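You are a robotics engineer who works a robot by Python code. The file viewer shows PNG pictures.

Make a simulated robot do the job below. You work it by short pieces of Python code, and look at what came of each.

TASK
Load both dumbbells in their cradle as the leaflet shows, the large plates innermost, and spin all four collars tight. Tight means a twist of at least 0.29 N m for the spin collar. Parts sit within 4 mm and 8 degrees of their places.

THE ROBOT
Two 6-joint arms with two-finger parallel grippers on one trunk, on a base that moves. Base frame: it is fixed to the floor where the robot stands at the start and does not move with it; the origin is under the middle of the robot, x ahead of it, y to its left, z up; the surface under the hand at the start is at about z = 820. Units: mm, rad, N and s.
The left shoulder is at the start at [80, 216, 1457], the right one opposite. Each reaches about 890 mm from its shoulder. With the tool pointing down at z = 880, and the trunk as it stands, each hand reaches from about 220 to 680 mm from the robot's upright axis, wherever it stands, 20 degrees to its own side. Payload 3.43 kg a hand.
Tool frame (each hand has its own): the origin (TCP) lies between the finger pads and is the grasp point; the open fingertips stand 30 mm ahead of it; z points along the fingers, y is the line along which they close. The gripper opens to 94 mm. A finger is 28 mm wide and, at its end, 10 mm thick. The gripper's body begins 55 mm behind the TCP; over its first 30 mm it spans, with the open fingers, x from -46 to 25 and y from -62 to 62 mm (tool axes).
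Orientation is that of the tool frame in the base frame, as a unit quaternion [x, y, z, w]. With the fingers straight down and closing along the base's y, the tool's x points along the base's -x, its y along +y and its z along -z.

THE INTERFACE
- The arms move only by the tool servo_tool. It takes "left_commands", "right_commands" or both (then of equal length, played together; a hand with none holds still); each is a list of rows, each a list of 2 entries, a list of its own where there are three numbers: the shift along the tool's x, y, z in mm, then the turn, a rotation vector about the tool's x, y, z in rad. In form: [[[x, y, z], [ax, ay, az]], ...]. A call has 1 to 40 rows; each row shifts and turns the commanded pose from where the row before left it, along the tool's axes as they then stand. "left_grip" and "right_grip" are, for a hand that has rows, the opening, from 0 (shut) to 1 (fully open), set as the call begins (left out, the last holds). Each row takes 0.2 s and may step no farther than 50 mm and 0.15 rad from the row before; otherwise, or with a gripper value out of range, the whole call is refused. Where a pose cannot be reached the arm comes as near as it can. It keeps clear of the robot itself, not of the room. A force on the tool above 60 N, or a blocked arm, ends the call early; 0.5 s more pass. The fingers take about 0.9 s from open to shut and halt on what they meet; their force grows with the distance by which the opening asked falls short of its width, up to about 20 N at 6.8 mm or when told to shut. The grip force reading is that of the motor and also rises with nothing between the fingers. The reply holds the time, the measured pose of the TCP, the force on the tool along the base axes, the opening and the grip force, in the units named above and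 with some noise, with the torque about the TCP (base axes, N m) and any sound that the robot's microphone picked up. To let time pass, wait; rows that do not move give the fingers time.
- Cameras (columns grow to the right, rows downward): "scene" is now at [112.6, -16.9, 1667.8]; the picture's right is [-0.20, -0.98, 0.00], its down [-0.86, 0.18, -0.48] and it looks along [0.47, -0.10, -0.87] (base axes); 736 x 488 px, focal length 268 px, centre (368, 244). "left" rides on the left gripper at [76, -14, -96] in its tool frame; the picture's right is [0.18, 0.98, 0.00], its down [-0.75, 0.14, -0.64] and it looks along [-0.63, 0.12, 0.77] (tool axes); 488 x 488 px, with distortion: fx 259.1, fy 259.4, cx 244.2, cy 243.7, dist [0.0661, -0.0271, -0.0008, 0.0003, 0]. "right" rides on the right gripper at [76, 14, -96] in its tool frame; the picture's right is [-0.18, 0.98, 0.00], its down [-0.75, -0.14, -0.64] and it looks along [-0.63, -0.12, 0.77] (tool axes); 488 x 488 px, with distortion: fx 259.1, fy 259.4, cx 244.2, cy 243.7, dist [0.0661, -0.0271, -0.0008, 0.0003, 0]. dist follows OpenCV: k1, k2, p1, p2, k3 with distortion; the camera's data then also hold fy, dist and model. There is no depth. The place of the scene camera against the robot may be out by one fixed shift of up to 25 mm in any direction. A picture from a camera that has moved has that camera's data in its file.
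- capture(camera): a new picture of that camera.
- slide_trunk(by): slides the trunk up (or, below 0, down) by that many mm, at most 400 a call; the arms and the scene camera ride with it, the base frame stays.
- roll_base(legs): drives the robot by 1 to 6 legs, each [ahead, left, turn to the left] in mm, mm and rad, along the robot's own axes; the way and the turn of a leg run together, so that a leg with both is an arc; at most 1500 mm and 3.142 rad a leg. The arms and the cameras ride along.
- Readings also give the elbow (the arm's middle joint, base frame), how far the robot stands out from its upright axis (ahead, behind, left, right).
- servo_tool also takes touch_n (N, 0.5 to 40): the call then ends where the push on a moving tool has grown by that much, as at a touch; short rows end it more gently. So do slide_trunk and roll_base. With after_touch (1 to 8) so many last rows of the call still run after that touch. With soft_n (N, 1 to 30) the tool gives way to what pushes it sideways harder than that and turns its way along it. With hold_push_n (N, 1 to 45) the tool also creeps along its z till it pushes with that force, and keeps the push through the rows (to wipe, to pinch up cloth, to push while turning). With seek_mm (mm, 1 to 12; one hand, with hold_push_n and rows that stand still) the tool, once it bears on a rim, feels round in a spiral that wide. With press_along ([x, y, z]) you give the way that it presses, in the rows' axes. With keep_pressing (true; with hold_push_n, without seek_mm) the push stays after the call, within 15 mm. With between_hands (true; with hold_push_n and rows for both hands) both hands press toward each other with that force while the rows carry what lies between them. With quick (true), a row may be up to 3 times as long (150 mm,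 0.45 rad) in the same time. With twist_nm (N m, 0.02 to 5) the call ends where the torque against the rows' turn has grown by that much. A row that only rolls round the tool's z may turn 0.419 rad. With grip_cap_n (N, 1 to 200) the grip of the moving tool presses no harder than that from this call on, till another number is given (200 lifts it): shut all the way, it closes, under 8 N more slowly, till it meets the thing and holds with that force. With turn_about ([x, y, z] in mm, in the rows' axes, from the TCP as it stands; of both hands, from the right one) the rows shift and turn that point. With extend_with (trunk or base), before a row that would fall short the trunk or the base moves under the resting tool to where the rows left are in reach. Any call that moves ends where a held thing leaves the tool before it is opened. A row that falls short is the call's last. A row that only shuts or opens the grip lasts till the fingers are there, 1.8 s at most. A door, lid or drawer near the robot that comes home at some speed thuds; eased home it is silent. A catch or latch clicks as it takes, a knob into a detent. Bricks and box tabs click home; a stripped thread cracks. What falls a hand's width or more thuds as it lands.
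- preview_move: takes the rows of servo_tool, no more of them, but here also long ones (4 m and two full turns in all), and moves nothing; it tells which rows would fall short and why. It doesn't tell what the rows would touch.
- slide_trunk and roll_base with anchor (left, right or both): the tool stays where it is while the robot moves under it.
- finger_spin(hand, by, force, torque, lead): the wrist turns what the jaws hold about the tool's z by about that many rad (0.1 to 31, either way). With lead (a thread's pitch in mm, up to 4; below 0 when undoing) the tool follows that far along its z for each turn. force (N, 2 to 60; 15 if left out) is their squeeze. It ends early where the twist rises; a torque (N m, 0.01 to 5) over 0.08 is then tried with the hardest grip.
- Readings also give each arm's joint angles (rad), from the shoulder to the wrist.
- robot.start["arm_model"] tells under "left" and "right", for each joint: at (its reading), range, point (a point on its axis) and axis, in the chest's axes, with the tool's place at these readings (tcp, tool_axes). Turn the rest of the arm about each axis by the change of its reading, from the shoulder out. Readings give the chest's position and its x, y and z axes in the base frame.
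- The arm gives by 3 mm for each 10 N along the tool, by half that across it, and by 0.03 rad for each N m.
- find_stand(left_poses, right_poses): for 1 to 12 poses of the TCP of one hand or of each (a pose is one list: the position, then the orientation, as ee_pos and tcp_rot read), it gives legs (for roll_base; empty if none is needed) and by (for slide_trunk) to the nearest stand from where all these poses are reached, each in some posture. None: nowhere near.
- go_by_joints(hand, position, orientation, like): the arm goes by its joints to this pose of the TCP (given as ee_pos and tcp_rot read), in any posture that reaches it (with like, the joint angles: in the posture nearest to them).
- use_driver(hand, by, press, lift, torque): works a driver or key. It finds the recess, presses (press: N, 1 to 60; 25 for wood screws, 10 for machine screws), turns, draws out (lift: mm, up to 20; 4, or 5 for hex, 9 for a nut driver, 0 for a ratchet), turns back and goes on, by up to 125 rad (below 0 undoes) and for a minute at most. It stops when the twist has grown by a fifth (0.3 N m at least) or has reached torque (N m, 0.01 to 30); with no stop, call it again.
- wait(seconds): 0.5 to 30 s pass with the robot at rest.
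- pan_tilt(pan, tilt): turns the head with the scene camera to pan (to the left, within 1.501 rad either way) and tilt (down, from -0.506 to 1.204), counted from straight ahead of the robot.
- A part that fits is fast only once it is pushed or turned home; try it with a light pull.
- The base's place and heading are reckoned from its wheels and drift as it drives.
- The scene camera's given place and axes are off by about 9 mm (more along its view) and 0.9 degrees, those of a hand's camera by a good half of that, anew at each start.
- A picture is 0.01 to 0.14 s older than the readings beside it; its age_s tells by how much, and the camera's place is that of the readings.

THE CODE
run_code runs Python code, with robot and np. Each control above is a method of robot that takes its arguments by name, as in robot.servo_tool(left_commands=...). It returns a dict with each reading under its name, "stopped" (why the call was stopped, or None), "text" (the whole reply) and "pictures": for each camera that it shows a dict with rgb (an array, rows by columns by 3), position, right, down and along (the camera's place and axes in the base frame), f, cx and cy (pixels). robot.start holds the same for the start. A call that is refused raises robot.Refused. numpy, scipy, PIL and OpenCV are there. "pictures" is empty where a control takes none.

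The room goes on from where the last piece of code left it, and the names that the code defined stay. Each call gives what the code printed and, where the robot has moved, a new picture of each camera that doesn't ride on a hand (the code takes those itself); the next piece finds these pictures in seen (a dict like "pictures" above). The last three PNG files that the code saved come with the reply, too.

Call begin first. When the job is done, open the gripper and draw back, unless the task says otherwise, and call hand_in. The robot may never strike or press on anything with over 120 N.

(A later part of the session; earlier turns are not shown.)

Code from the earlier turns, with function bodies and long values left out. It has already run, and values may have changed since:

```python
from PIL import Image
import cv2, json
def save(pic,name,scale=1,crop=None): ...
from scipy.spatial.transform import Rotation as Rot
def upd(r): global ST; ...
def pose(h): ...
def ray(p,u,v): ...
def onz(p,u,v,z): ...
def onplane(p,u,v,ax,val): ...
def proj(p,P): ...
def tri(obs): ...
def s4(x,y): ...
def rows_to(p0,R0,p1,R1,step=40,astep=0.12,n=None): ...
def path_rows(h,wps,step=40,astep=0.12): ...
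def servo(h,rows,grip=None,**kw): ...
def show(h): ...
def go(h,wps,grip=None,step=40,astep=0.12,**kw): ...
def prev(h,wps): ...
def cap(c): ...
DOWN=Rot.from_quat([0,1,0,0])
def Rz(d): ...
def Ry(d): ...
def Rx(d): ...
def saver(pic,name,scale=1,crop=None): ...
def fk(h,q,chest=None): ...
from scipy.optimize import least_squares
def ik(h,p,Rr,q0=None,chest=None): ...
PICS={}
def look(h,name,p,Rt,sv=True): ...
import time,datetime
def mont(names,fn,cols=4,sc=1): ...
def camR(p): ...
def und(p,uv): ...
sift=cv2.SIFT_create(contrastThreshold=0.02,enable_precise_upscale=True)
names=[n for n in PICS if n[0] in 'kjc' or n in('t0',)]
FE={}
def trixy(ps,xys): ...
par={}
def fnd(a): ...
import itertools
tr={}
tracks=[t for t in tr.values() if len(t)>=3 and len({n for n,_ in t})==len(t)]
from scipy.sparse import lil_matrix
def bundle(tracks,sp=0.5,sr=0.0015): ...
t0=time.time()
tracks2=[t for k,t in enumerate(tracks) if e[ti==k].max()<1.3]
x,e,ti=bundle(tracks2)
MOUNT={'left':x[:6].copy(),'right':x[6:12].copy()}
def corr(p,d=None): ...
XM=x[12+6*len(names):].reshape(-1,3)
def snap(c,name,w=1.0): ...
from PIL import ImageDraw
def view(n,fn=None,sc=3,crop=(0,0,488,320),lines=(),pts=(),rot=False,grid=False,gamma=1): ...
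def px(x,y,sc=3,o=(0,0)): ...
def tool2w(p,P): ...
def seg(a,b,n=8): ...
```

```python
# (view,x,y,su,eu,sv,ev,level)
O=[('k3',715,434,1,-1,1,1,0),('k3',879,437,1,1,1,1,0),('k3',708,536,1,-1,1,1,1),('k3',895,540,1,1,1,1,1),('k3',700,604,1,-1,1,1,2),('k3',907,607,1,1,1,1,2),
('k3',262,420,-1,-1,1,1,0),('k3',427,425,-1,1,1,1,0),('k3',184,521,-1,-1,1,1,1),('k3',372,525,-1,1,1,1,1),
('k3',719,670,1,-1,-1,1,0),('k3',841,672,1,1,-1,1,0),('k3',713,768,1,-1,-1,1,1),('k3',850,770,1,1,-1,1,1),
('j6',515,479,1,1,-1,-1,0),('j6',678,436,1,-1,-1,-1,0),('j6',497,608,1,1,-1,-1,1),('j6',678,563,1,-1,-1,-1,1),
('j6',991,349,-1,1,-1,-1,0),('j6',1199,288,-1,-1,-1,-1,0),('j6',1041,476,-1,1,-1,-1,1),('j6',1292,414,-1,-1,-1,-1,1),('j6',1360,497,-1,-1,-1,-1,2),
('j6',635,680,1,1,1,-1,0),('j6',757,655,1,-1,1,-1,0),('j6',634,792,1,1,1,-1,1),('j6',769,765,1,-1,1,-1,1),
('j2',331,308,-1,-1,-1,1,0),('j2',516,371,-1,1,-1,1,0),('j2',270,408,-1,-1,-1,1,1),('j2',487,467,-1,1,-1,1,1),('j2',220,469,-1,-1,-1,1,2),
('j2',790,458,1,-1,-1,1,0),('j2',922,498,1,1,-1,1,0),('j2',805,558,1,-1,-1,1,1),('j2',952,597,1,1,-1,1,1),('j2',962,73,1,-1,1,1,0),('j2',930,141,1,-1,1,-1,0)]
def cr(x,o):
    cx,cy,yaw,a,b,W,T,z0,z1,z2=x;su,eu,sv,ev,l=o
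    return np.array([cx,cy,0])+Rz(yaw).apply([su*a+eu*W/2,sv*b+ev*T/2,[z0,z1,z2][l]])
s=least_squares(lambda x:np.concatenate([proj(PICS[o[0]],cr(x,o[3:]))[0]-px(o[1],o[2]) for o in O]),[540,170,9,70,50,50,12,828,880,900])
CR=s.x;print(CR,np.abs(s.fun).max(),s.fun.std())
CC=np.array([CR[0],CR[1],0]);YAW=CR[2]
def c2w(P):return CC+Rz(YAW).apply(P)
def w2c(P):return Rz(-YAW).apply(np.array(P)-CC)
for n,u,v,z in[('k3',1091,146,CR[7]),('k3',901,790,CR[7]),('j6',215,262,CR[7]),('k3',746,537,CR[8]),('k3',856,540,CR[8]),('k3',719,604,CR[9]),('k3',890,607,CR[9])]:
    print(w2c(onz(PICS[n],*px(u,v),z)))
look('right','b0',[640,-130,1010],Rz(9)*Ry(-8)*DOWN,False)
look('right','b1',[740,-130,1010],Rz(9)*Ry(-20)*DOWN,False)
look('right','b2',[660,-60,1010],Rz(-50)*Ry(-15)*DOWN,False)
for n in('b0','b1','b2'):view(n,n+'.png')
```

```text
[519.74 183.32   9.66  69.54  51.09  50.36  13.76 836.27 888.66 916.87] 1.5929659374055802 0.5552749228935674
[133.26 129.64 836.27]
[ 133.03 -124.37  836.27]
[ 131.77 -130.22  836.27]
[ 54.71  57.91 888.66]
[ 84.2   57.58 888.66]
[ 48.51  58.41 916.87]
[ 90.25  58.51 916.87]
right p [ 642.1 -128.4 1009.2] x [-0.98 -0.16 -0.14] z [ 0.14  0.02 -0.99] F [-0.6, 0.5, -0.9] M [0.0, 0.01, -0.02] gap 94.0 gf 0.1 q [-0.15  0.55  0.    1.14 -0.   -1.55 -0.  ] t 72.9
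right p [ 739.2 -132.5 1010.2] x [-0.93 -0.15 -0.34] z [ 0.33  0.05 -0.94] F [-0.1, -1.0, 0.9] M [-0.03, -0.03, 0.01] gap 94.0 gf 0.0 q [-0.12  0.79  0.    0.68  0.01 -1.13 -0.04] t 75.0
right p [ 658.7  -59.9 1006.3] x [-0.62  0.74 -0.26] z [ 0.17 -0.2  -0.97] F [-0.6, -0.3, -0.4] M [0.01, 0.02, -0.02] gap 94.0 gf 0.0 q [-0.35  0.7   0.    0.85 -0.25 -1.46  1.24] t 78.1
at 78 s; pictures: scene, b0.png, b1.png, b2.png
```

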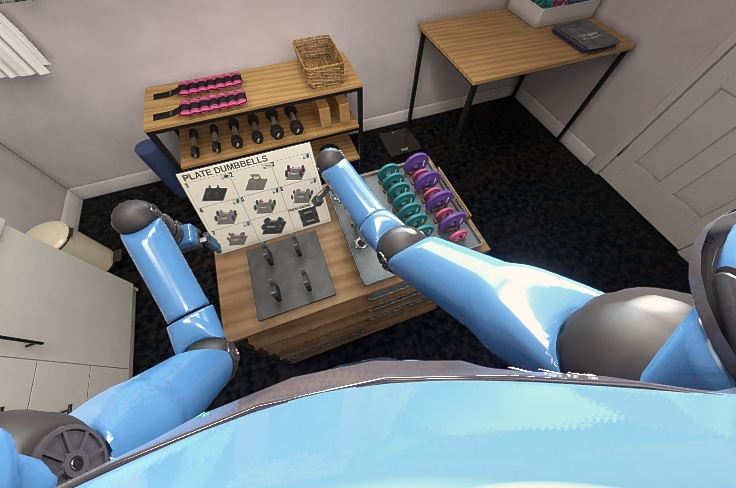

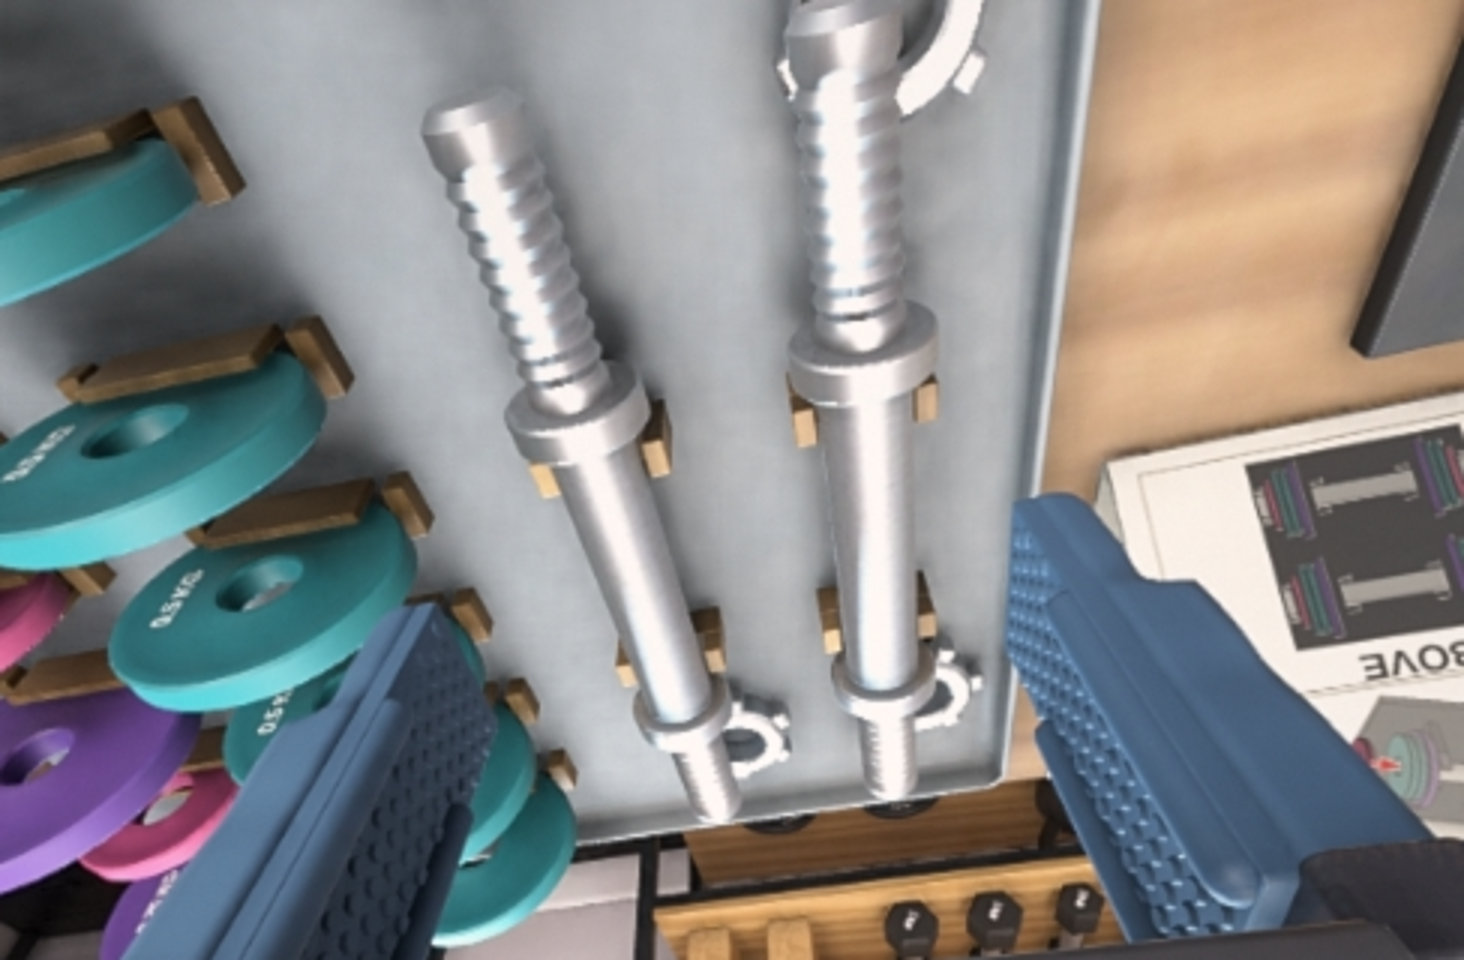

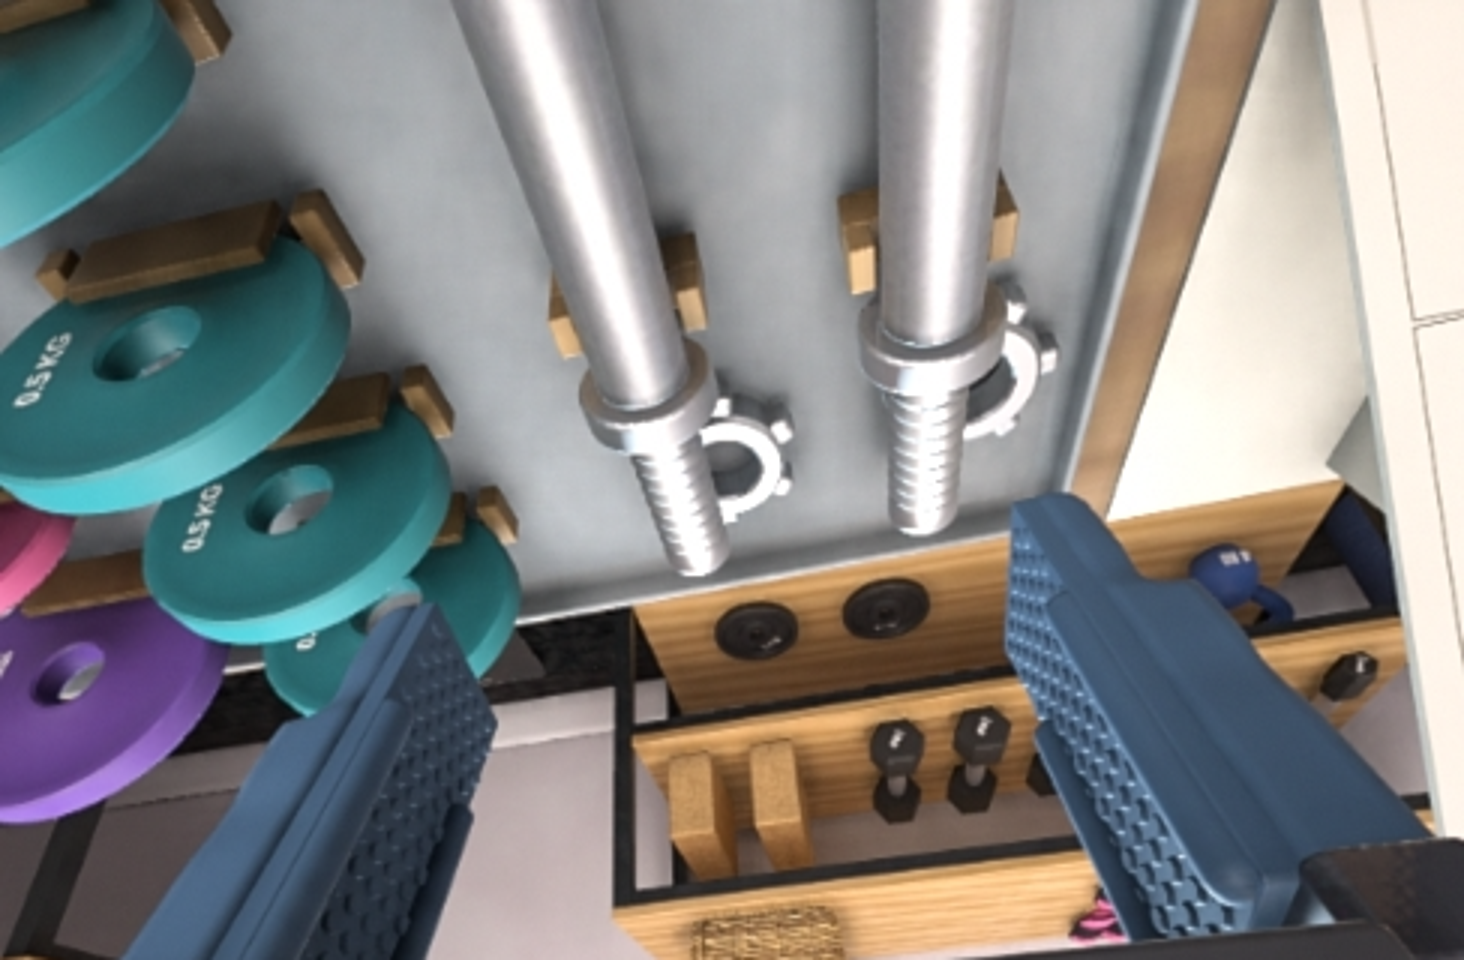

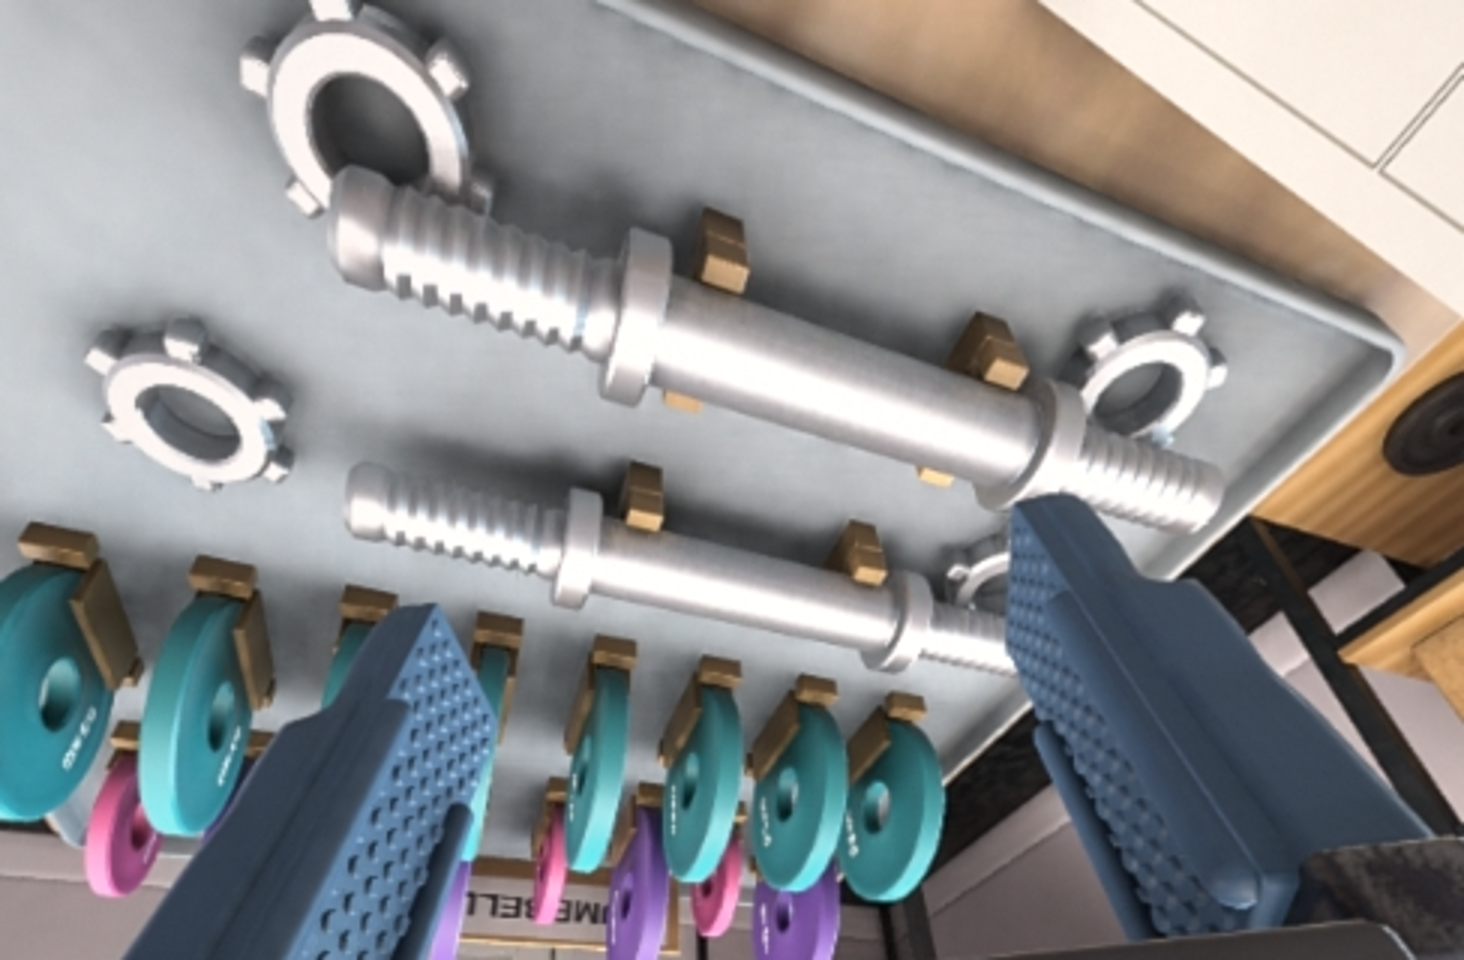

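```python
def circ(c,ax,r,n=72):
    ax=np.array(ax,float);ax/=np.linalg.norm(ax)
    a=np.cross(ax,[0,0,1.]) if abs(ax[2])<0.9 else np.cross(ax,[1.,0,0]);a/=np.linalg.norm(a);b=np.cross(ax,a)
    t=np.linspace(0,2*np.pi,n+1)[:,None];return np.array(c)+r*(np.cos(t)*a+np.sin(t)*b)
def dcirc(p,uv,c,ax,r):
    # signed pixel distance from circle outline
    Q=proj(p,circ(c,ax,r,120));A=Q[:-1];B=Q[1:];d=B-A;uv=np.atleast_2d(uv)
    t=np.clip(((uv[:,None]-A)*d).sum(2)/((d*d).sum(1)+1e-12),0,1);E=uv[:,None]-(A+t[...,None]*d);D=np.linalg.norm(E,axis=2);i=D.argmin(1);k=np.arange(len(uv))
    sg=np.sign(d[i,0]*E[k,i,1]-d[i,1]*E[k,i,0]);return D[k,i]*sg
def dcyl(p,uv,c,ax,r):
    o,d=ray(p,*uv);n=np.cross(d,ax);n/=np.linalg.norm(n);return (abs(n@(c-o))-r)*259/np.linalg.norm(c-o)
def axd(yaw,pitch=0): return np.array([np.cos(np.radians(yaw))*np.cos(np.radians(pitch)),np.sin(np.radians(yaw))*np.cos(np.radians(pitch)),np.sin(np.radians(pitch))])
OB=[(0,'b0','no',[(790,350),(860,368),(937,330),(905,300)]),(0,'b0','ni',[(860,404),(800,390),(930,372)]),(0,'b0','fi',[(834,675),(885,704),(935,668)]),(0,'b0','fo',[(885,719)]),
(0,'b0','g',[(822,412),(914,405),(848,660),(918,660)]),(0,'b1','fi',[(861,325),(930,366),(1006,310)]),(0,'b1','fo',[(930,394),(868,366),(1000,355)]),(0,'b1','g',[(878,10),(1013,10),(882,320),(984,310)]),(0,'b1','fe',[(922,535)]),
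(0,'b2','no',[(632,228),(598,360),(606,396)]),(0,'b2','ni',[(671,245),(664,315),(638,402)]),(0,'b2','fi',[(1048,380),(1050,430),(1000,504)]),(0,'b2','fo',[(1086,410),(1075,455)]),(0,'b2','g',[(760,305),(950,372),(730,405),(900,457)]),(0,'b2','ne',[(329,220)]),(0,'b2','t',[(365,168),(355,286)]),
(1,'b0','no',[(505,420),(575,427),(637,378),(612,360)]),(1,'b0','ni',[(570,462),(650,405),(520,452)]),(1,'b0','fi',[(634,712),(685,733),(728,695)]),(1,'b0','fo',[(685,749)]),(1,'b0','g',[(562,470),(640,445),(650,705),(708,685)]),(1,'b0','t',[(426,150),(528,120)]),
(1,'b1','fi',[(580,395),(645,422),(706,360)]),(1,'b1','fo',[(650,452),(715,400)]),(1,'b1','g',[(458,10),(598,10),(603,380),(682,350)]),(1,'b1','fe',[(700,577)]),
(1,'b2','no',[(572,487),(566,540),(554,595)]),(1,'b2','ni',[(602,500),(597,550),(582,604)]),(1,'b2','fi',[(900,572),(898,625),(870,667)]),(1,'b2','fo',[(932,600)]),(1,'b2','g',[(680,533),(830,567),(680,607),(830,638)]),(1,'b2','ne',[(345,500)])]
def barres(x):
    fi,fo,hl,rf,rg,rt=x[8:];out=[]
    for b,n,k,pts in OB:
        c=x[4*b:4*b+3];ax=axd(x[4*b+3]);uv=np.array([px(*q) for q in pts])
        if k in 'gt': out+= [dcyl(PICS[n],q,c,ax,rg if k=='g' else rt) for q in uv]
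        else:
            s={'n':-1,'f':1}[k[0]]*{'i':fi,'o':fo,'e':hl}[k[1]]
            out+=list(dcirc(PICS[n],uv,c+ax*s,ax,rf if k[1]!='e' else rt-2))
    return np.array(out)
s=least_squares(barres,[700,-75,870,9,715,-155,870,9,60,70,140,22,14,12],loss='soft_l1');BX=s.x;print(BX,s.fun.std(),np.abs(s.fun).max())
def barlines(c,ax):
    fi,fo,hl,rf,rg,rt=BX[8:]
    return [circ(c+ax*s*d,ax,r) for s in(1,-1) for d,r in((fi,rf),(fo,rf),(hl,rt-2))]
ls=barlines(BX[:3],axd(BX[3]))+barlines(BX[4:7],axd(BX[7]))
for n in('b0','b2','t0'):view(n,n+'.png',lines=ls)
print(w2c(BX[:3]),w2c(BX[4:7]))
```

```text
[ 717.08  -74.68  855.8     9.75  731.92 -158.58  854.09    9.6    60.21   70.46  140.78   20.23   13.4    12.31] 0.8426760196805134 2.7245552746567303
[ 151.24 -287.47  855.8 ] [ 151.78 -372.66  854.09]
at 78 s; pictures: b0.png, b2.png, t0.png
```

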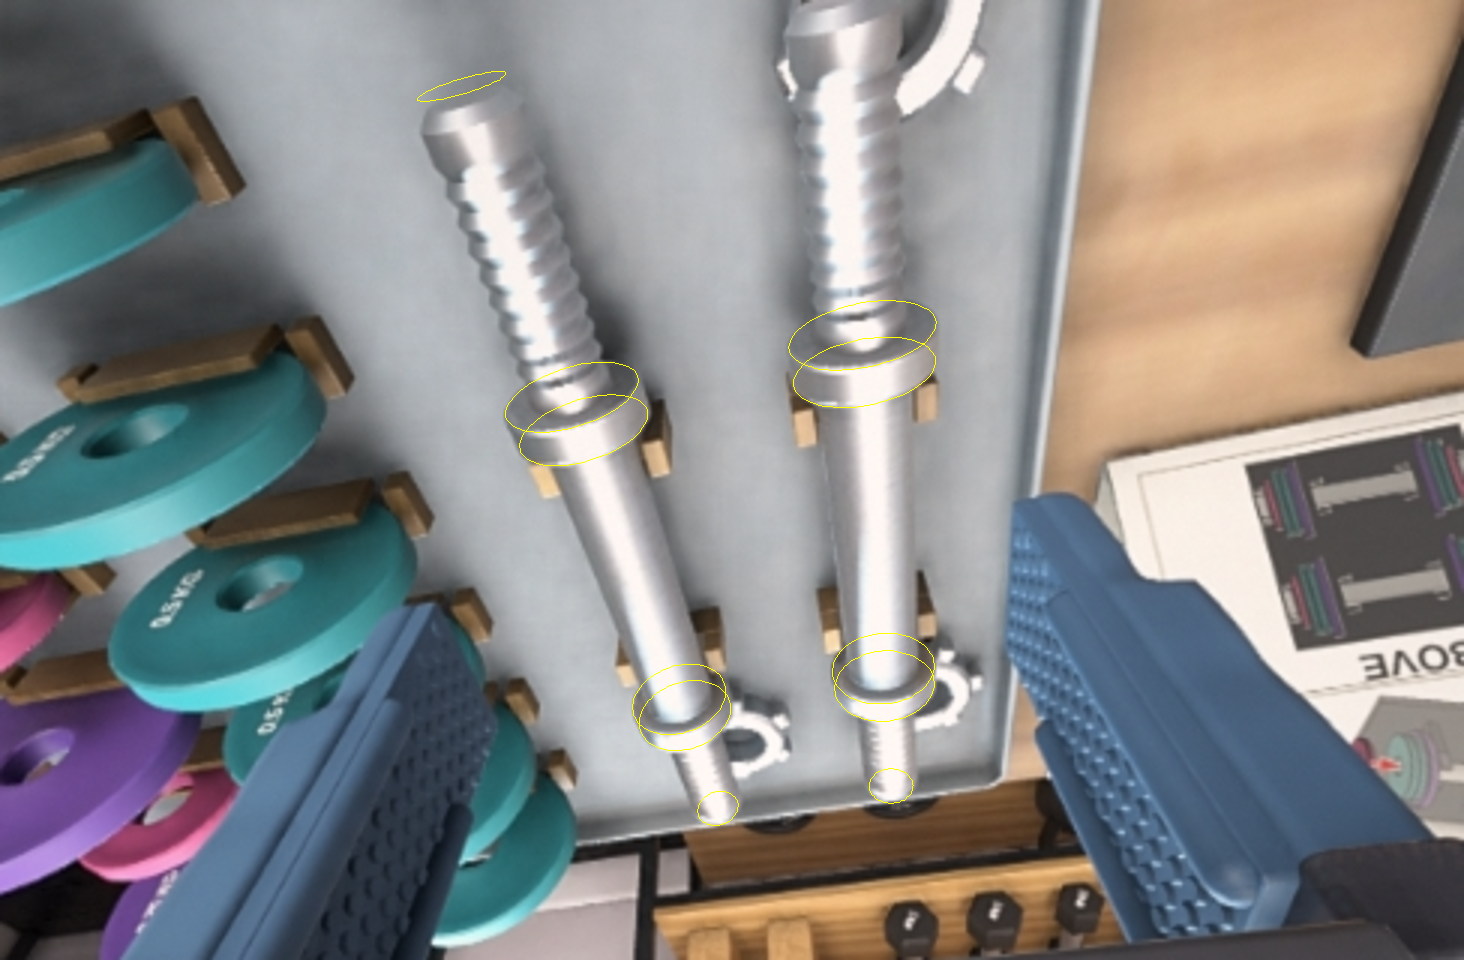

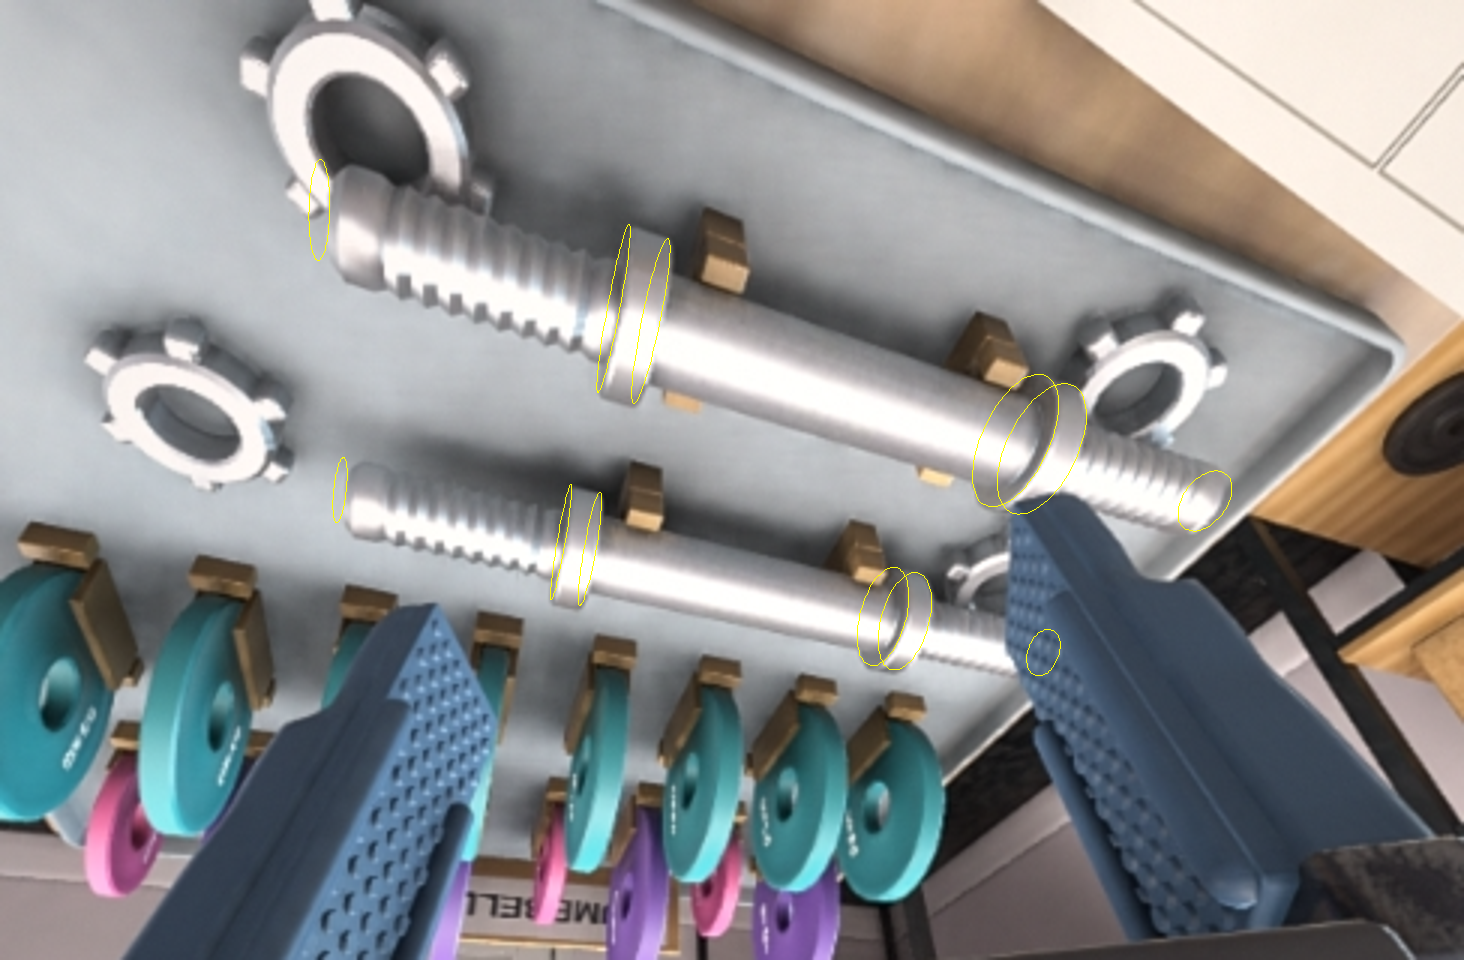

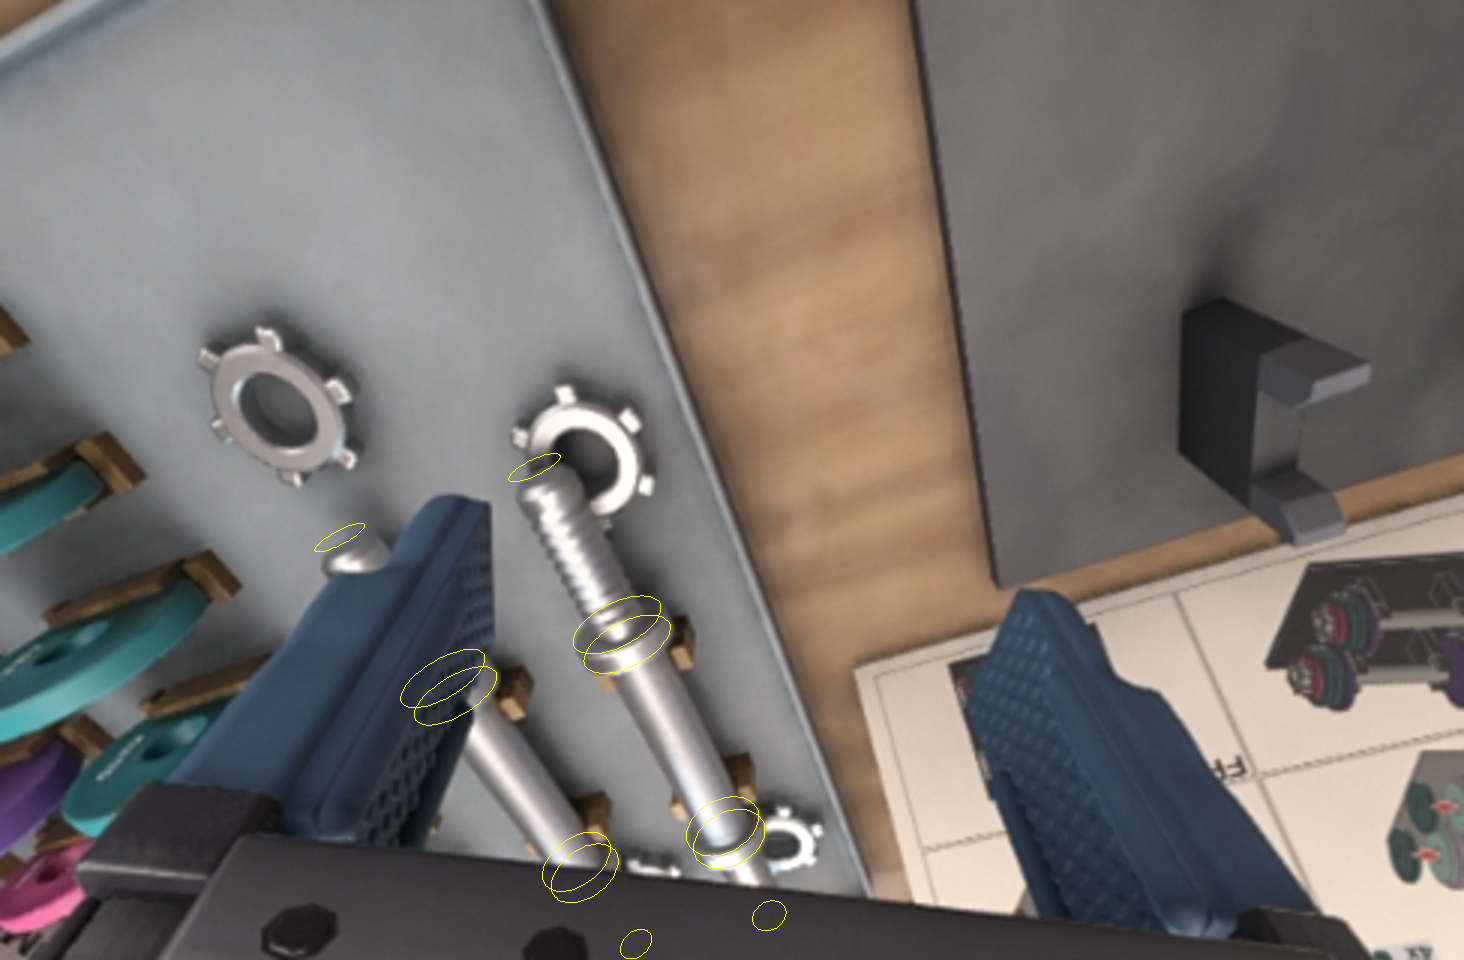

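```python
BX[10]=137
look('right','p0',[600,-260,1060],Rz(-80)*Ry(-5)*DOWN,False)
look('right','p1',[730,-250,1060],Rz(-70)*Rx(-12)*Ry(-8)*DOWN if False else Rz(9.6)*Ry(-15)*Rz(-80)*DOWN,False)
look('right','p2',[520,-380,1060],Rz(9.6)*Ry(-8)*DOWN,False)
for n in('p0','p1','p2'):view(n,n+'.png')
```

```text
right p [ 604.9 -260.3 1064.5] x [-0.17  0.98 -0.09] z [ 0.02 -0.09 -1.  ] F [0.1, 0.2, -0.8] M [-0.03, 0.0, 0.03] gap 94.0 gf 0.0 q [ 0.05  0.5   0.    1.4  -0.09 -1.87  1.32] t 80.8
right p [ 726.6 -248.5 1058.4] x [-0.33  0.94 -0.04] z [ 0.25  0.04 -0.97] F [0.1, -1.5, 0.1] M [0.01, 0.01, 0.0] gap 94.0 gf 0.0 q [ 0.07  0.76  0.    0.91  0.06 -1.42  1.16] t 83.2
right p [ 521.  -379.5 1059. ] x [-0.98 -0.17 -0.14] z [ 0.14  0.02 -0.99] F [0.0, 0.0, 0.4] M [0.0, -0.01, -0.03] gap 94.0 gf 0.1 q [ 0.39  0.3   0.    1.7   0.08 -1.87 -0.53] t 87.2
at 87 s; pictures: scene, p0.png, p1.png, p2.png
```

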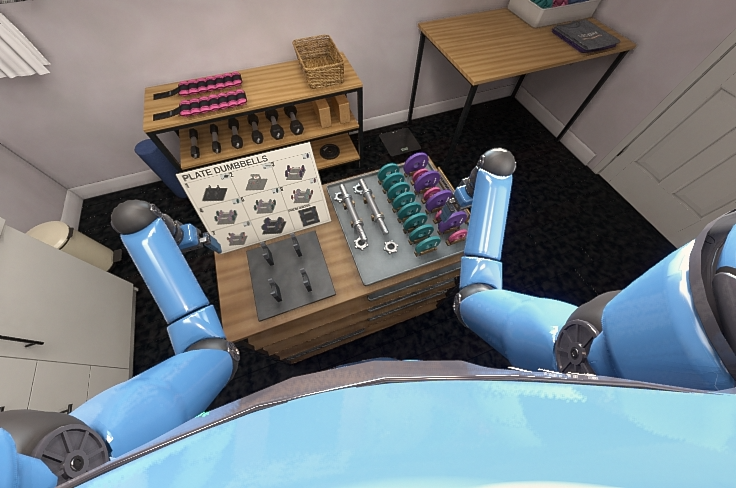

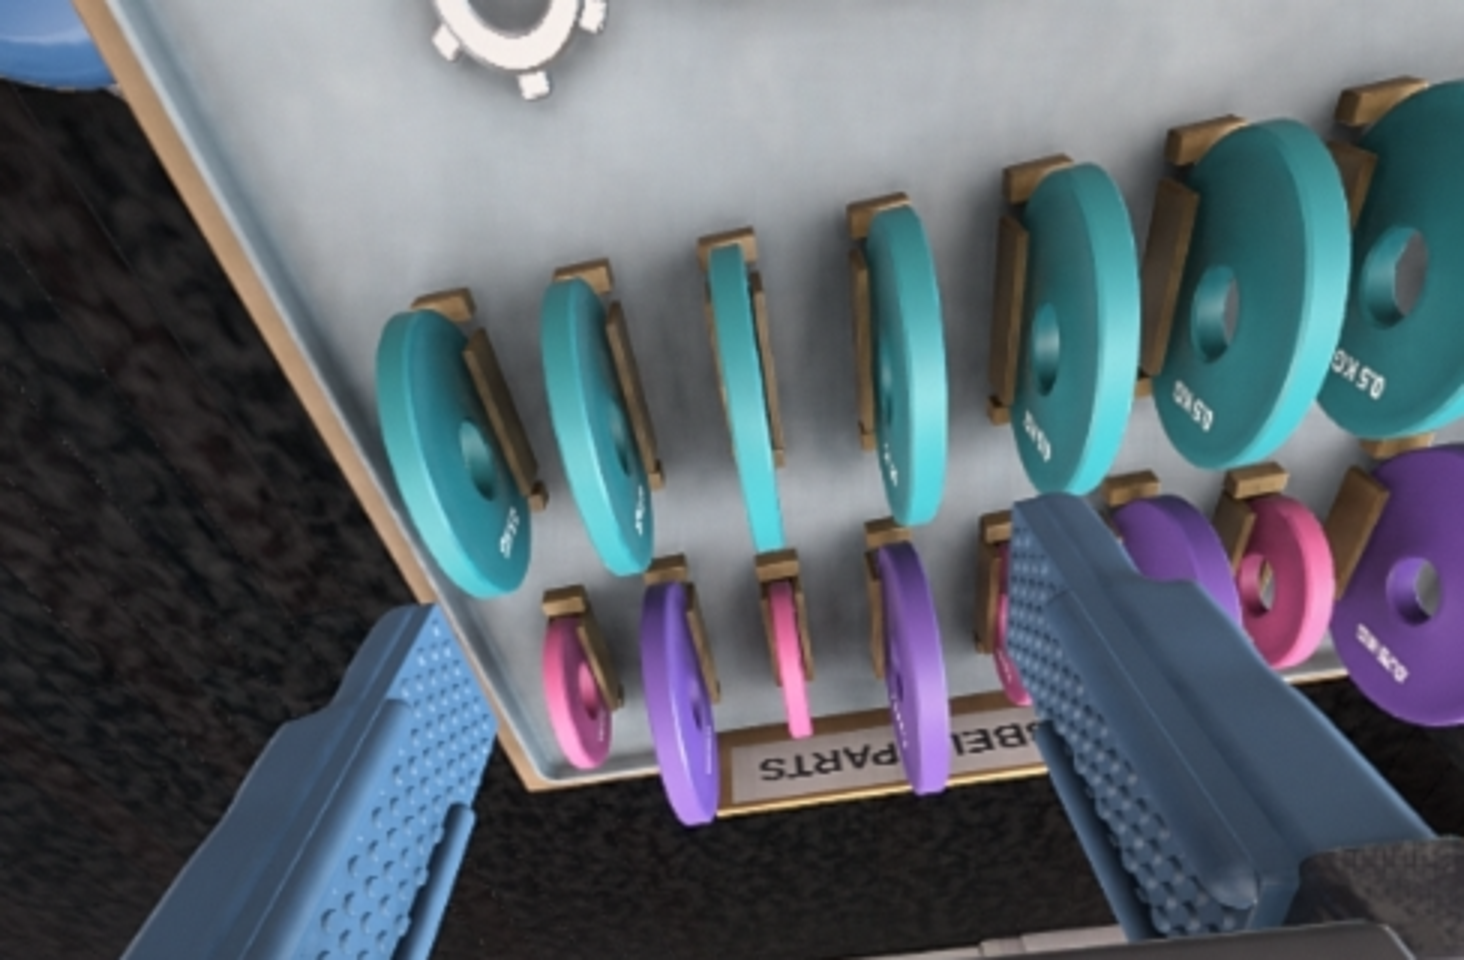

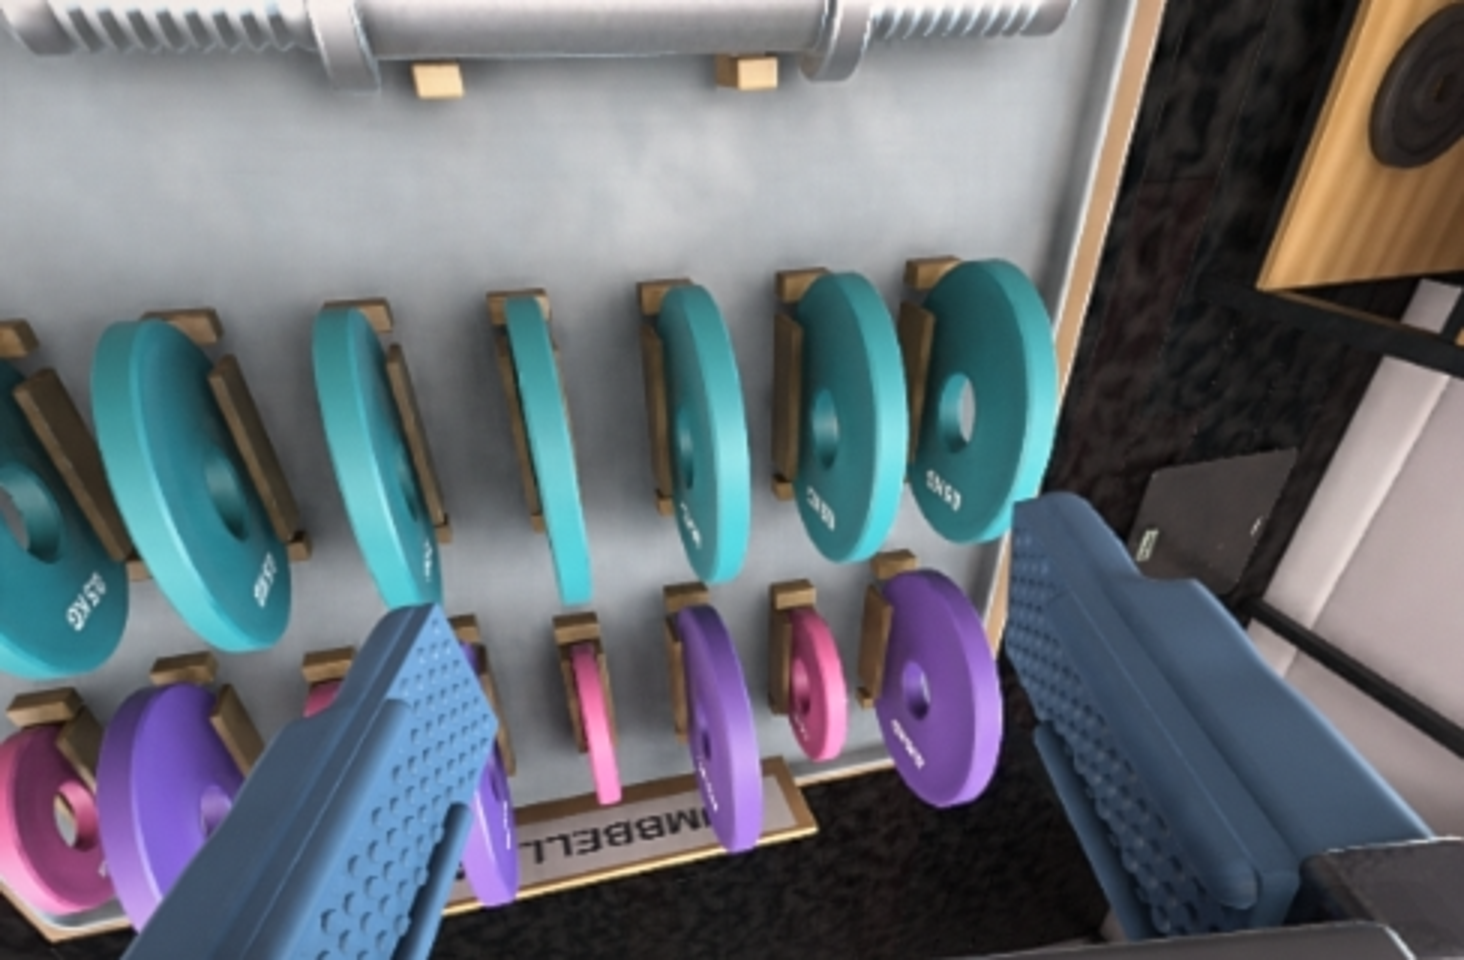

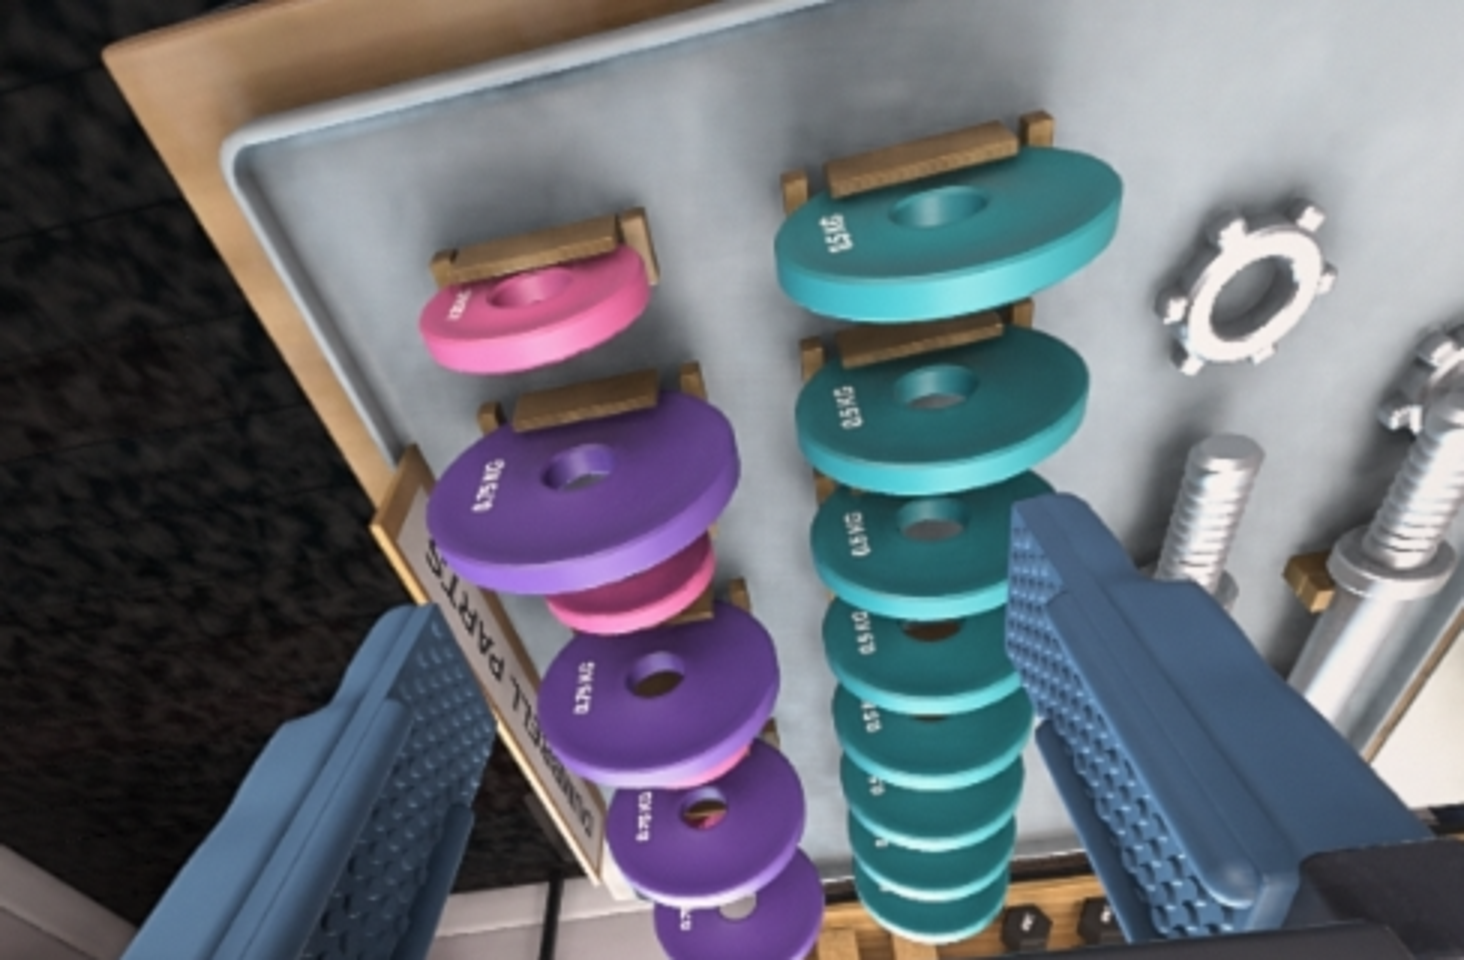

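```python
def T3(*o):
    X,e=tri([(PICS[n],*px(a,b)) for n,a,b in o]);return w2c(X),np.abs(e).max()
print(T3(('p2',938,207),('p0',478,460)),T3(('p1',824,426),('p0',1393,276)),T3(('p2',530,287),('p0',590,695)),T3(('p1',916,690),('p0',1412,590)))
def cmask(p,col,up=3):
    im=cv2.resize(p['rgb'].astype(np.uint8),None,fx=up,fy=up,interpolation=cv2.INTER_CUBIC)
    hsv=cv2.cvtColor(im,cv2.COLOR_RGB2HSV).astype(int);H,S,V=hsv[...,0],hsv[...,1],hsv[...,2]
    m={'teal':(H>78)&(H<97)&(S>70),'purple':(H>122)&(H<150)&(S>65),'pink':(H>155)&(H<177)&(S>65)}[col]&(V>35)
    m=cv2.morphologyEx(m.astype(np.uint8),cv2.MORPH_OPEN,np.ones((5,5)))
    fing=((H>98)&(H<114)&(S>75)).astype(np.uint8);fing=cv2.dilate(cv2.morphologyEx(fing,cv2.MORPH_OPEN,np.ones((11,11))),np.ones((15,15)))
    return m,fing
def cpts(p,col,step=8,up=3,amin=400):
    m,fing=cmask(p,col,up)
    cs,_=cv2.findContours(m,cv2.RETR_EXTERNAL,cv2.CHAIN_APPROX_NONE)
    P=[c[::step,0] for c in cs if cv2.contourArea(c)>amin]
    if not P:return np.zeros((0,2))
    P=np.vstack(P);P=P[(fing[P[:,1],P[:,0]]==0)&(P.min(1)>3)&(P.max(1)<m.shape[0]-4)]
    return (P+0.5)/up-0.5
def dpoly(Q,uv):
    A=Q;B=np.roll(Q,-1,0);d=B-A
    t=np.clip(((uv[:,None]-A)*d).sum(2)/((d*d).sum(1)+1e-12),0,1);E=uv[:,None]-(A+t[...,None]*d);D=np.linalg.norm(E,axis=2);i=D.argmin(1);k=np.arange(len(uv))
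    return D[k,i]*np.sign(d[i,0]*E[k,i,1]-d[i,1]*E[k,i,0])
from scipy.spatial import ConvexHull
def hull(p,c,ax,r,t,n=48):
    Q=proj(p,np.vstack([circ(c+ax*t/2,ax,r,n)[:-1],circ(c-ax*t/2,ax,r,n)[:-1]]));return Q[ConvexHull(Q).vertices]
def infront(p,c):
    d=c-p['position'];return d@p['along']>0.55*np.linalg.norm(d)
def rowplates(x,col):
    u0,du,v,z,r,t=x;n=8 if col=='teal' else 4
    return [(c2w([u0+du*i,v,z]),axd(YAW),r,t) for i in range(n)]
VW=['p0','p1','p2','t1','t2','b0','b1','b2']
CP={(n,col):cpts(PICS[n],col) for n in VW for col in('teal','purple','pink')}
def plres(pl,col,vw):
    out=[]
    for n in vw:
        uv=CP[n,col]
        if len(uv)==0:continue
        D=np.array([dpoly(hull(PICS[n],*q),uv) if infront(PICS[n],q[0]) else np.full(len(uv),50.) for q in pl]);out.append(D[np.abs(D).argmin(0),np.arange(len(uv))])
    return np.concatenate(out)
```

```text
(array([ -90.15, -488.98,  866.8 ]), np.float64(3.3)) (array([ 216.42, -487.33,  872.53]), np.float64(1.3)) (array([ -89.6 , -616.36,  857.05]), np.float64(3.5)) (array([ 270.66, -615.81,  877.02]), np.float64(0.5))
at 87 s; pictures: none, as the robot has not moved
```

```python
ROW={}
for col,x0 in dict(teal=[-91,52,-488,872,47,12],purple=[-39,104,-616,880,55,12],pink=[-91,104,-616,860,34,12]).items():
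    x=x0
    for fs in(3,1):
        s=least_squares(lambda x:plres(rowplates(x,col),col,VW),x,loss='cauchy',f_scale=fs,diff_step=None,max_nfev=30);x=s.x
    ROW[col]=x;print(col,x,np.median(np.abs(s.fun)),c2w([x[0]+x[1]*(7 if col=='teal' else 3),x[2],x[3]]))
ls=[circ(c+sg*ax*t/2,ax,r) for col in ROW for c,ax,r,t in rowplates(ROW[col],col) for sg in(1,-1)]
for n in('p0','t1'):view(n,n+'.png',lines=ls)
```

```text
teal [ -89.41   51.86 -487.79  875.24   47.02    9.41] 0.9481137726857124 [ 871.34 -251.62  875.24]
purple [ -37.59  103.75 -612.32  883.47   55.05    9.94] 0.8595761209684432 [ 892.29 -374.38  883.47]
pink [ -88.88  103.55 -611.8   864.6    35.78    8.74] 0.9675898372868144 [ 841.07 -382.57  864.6 ]
at 87 s; pictures: p0.png, t1.png
```

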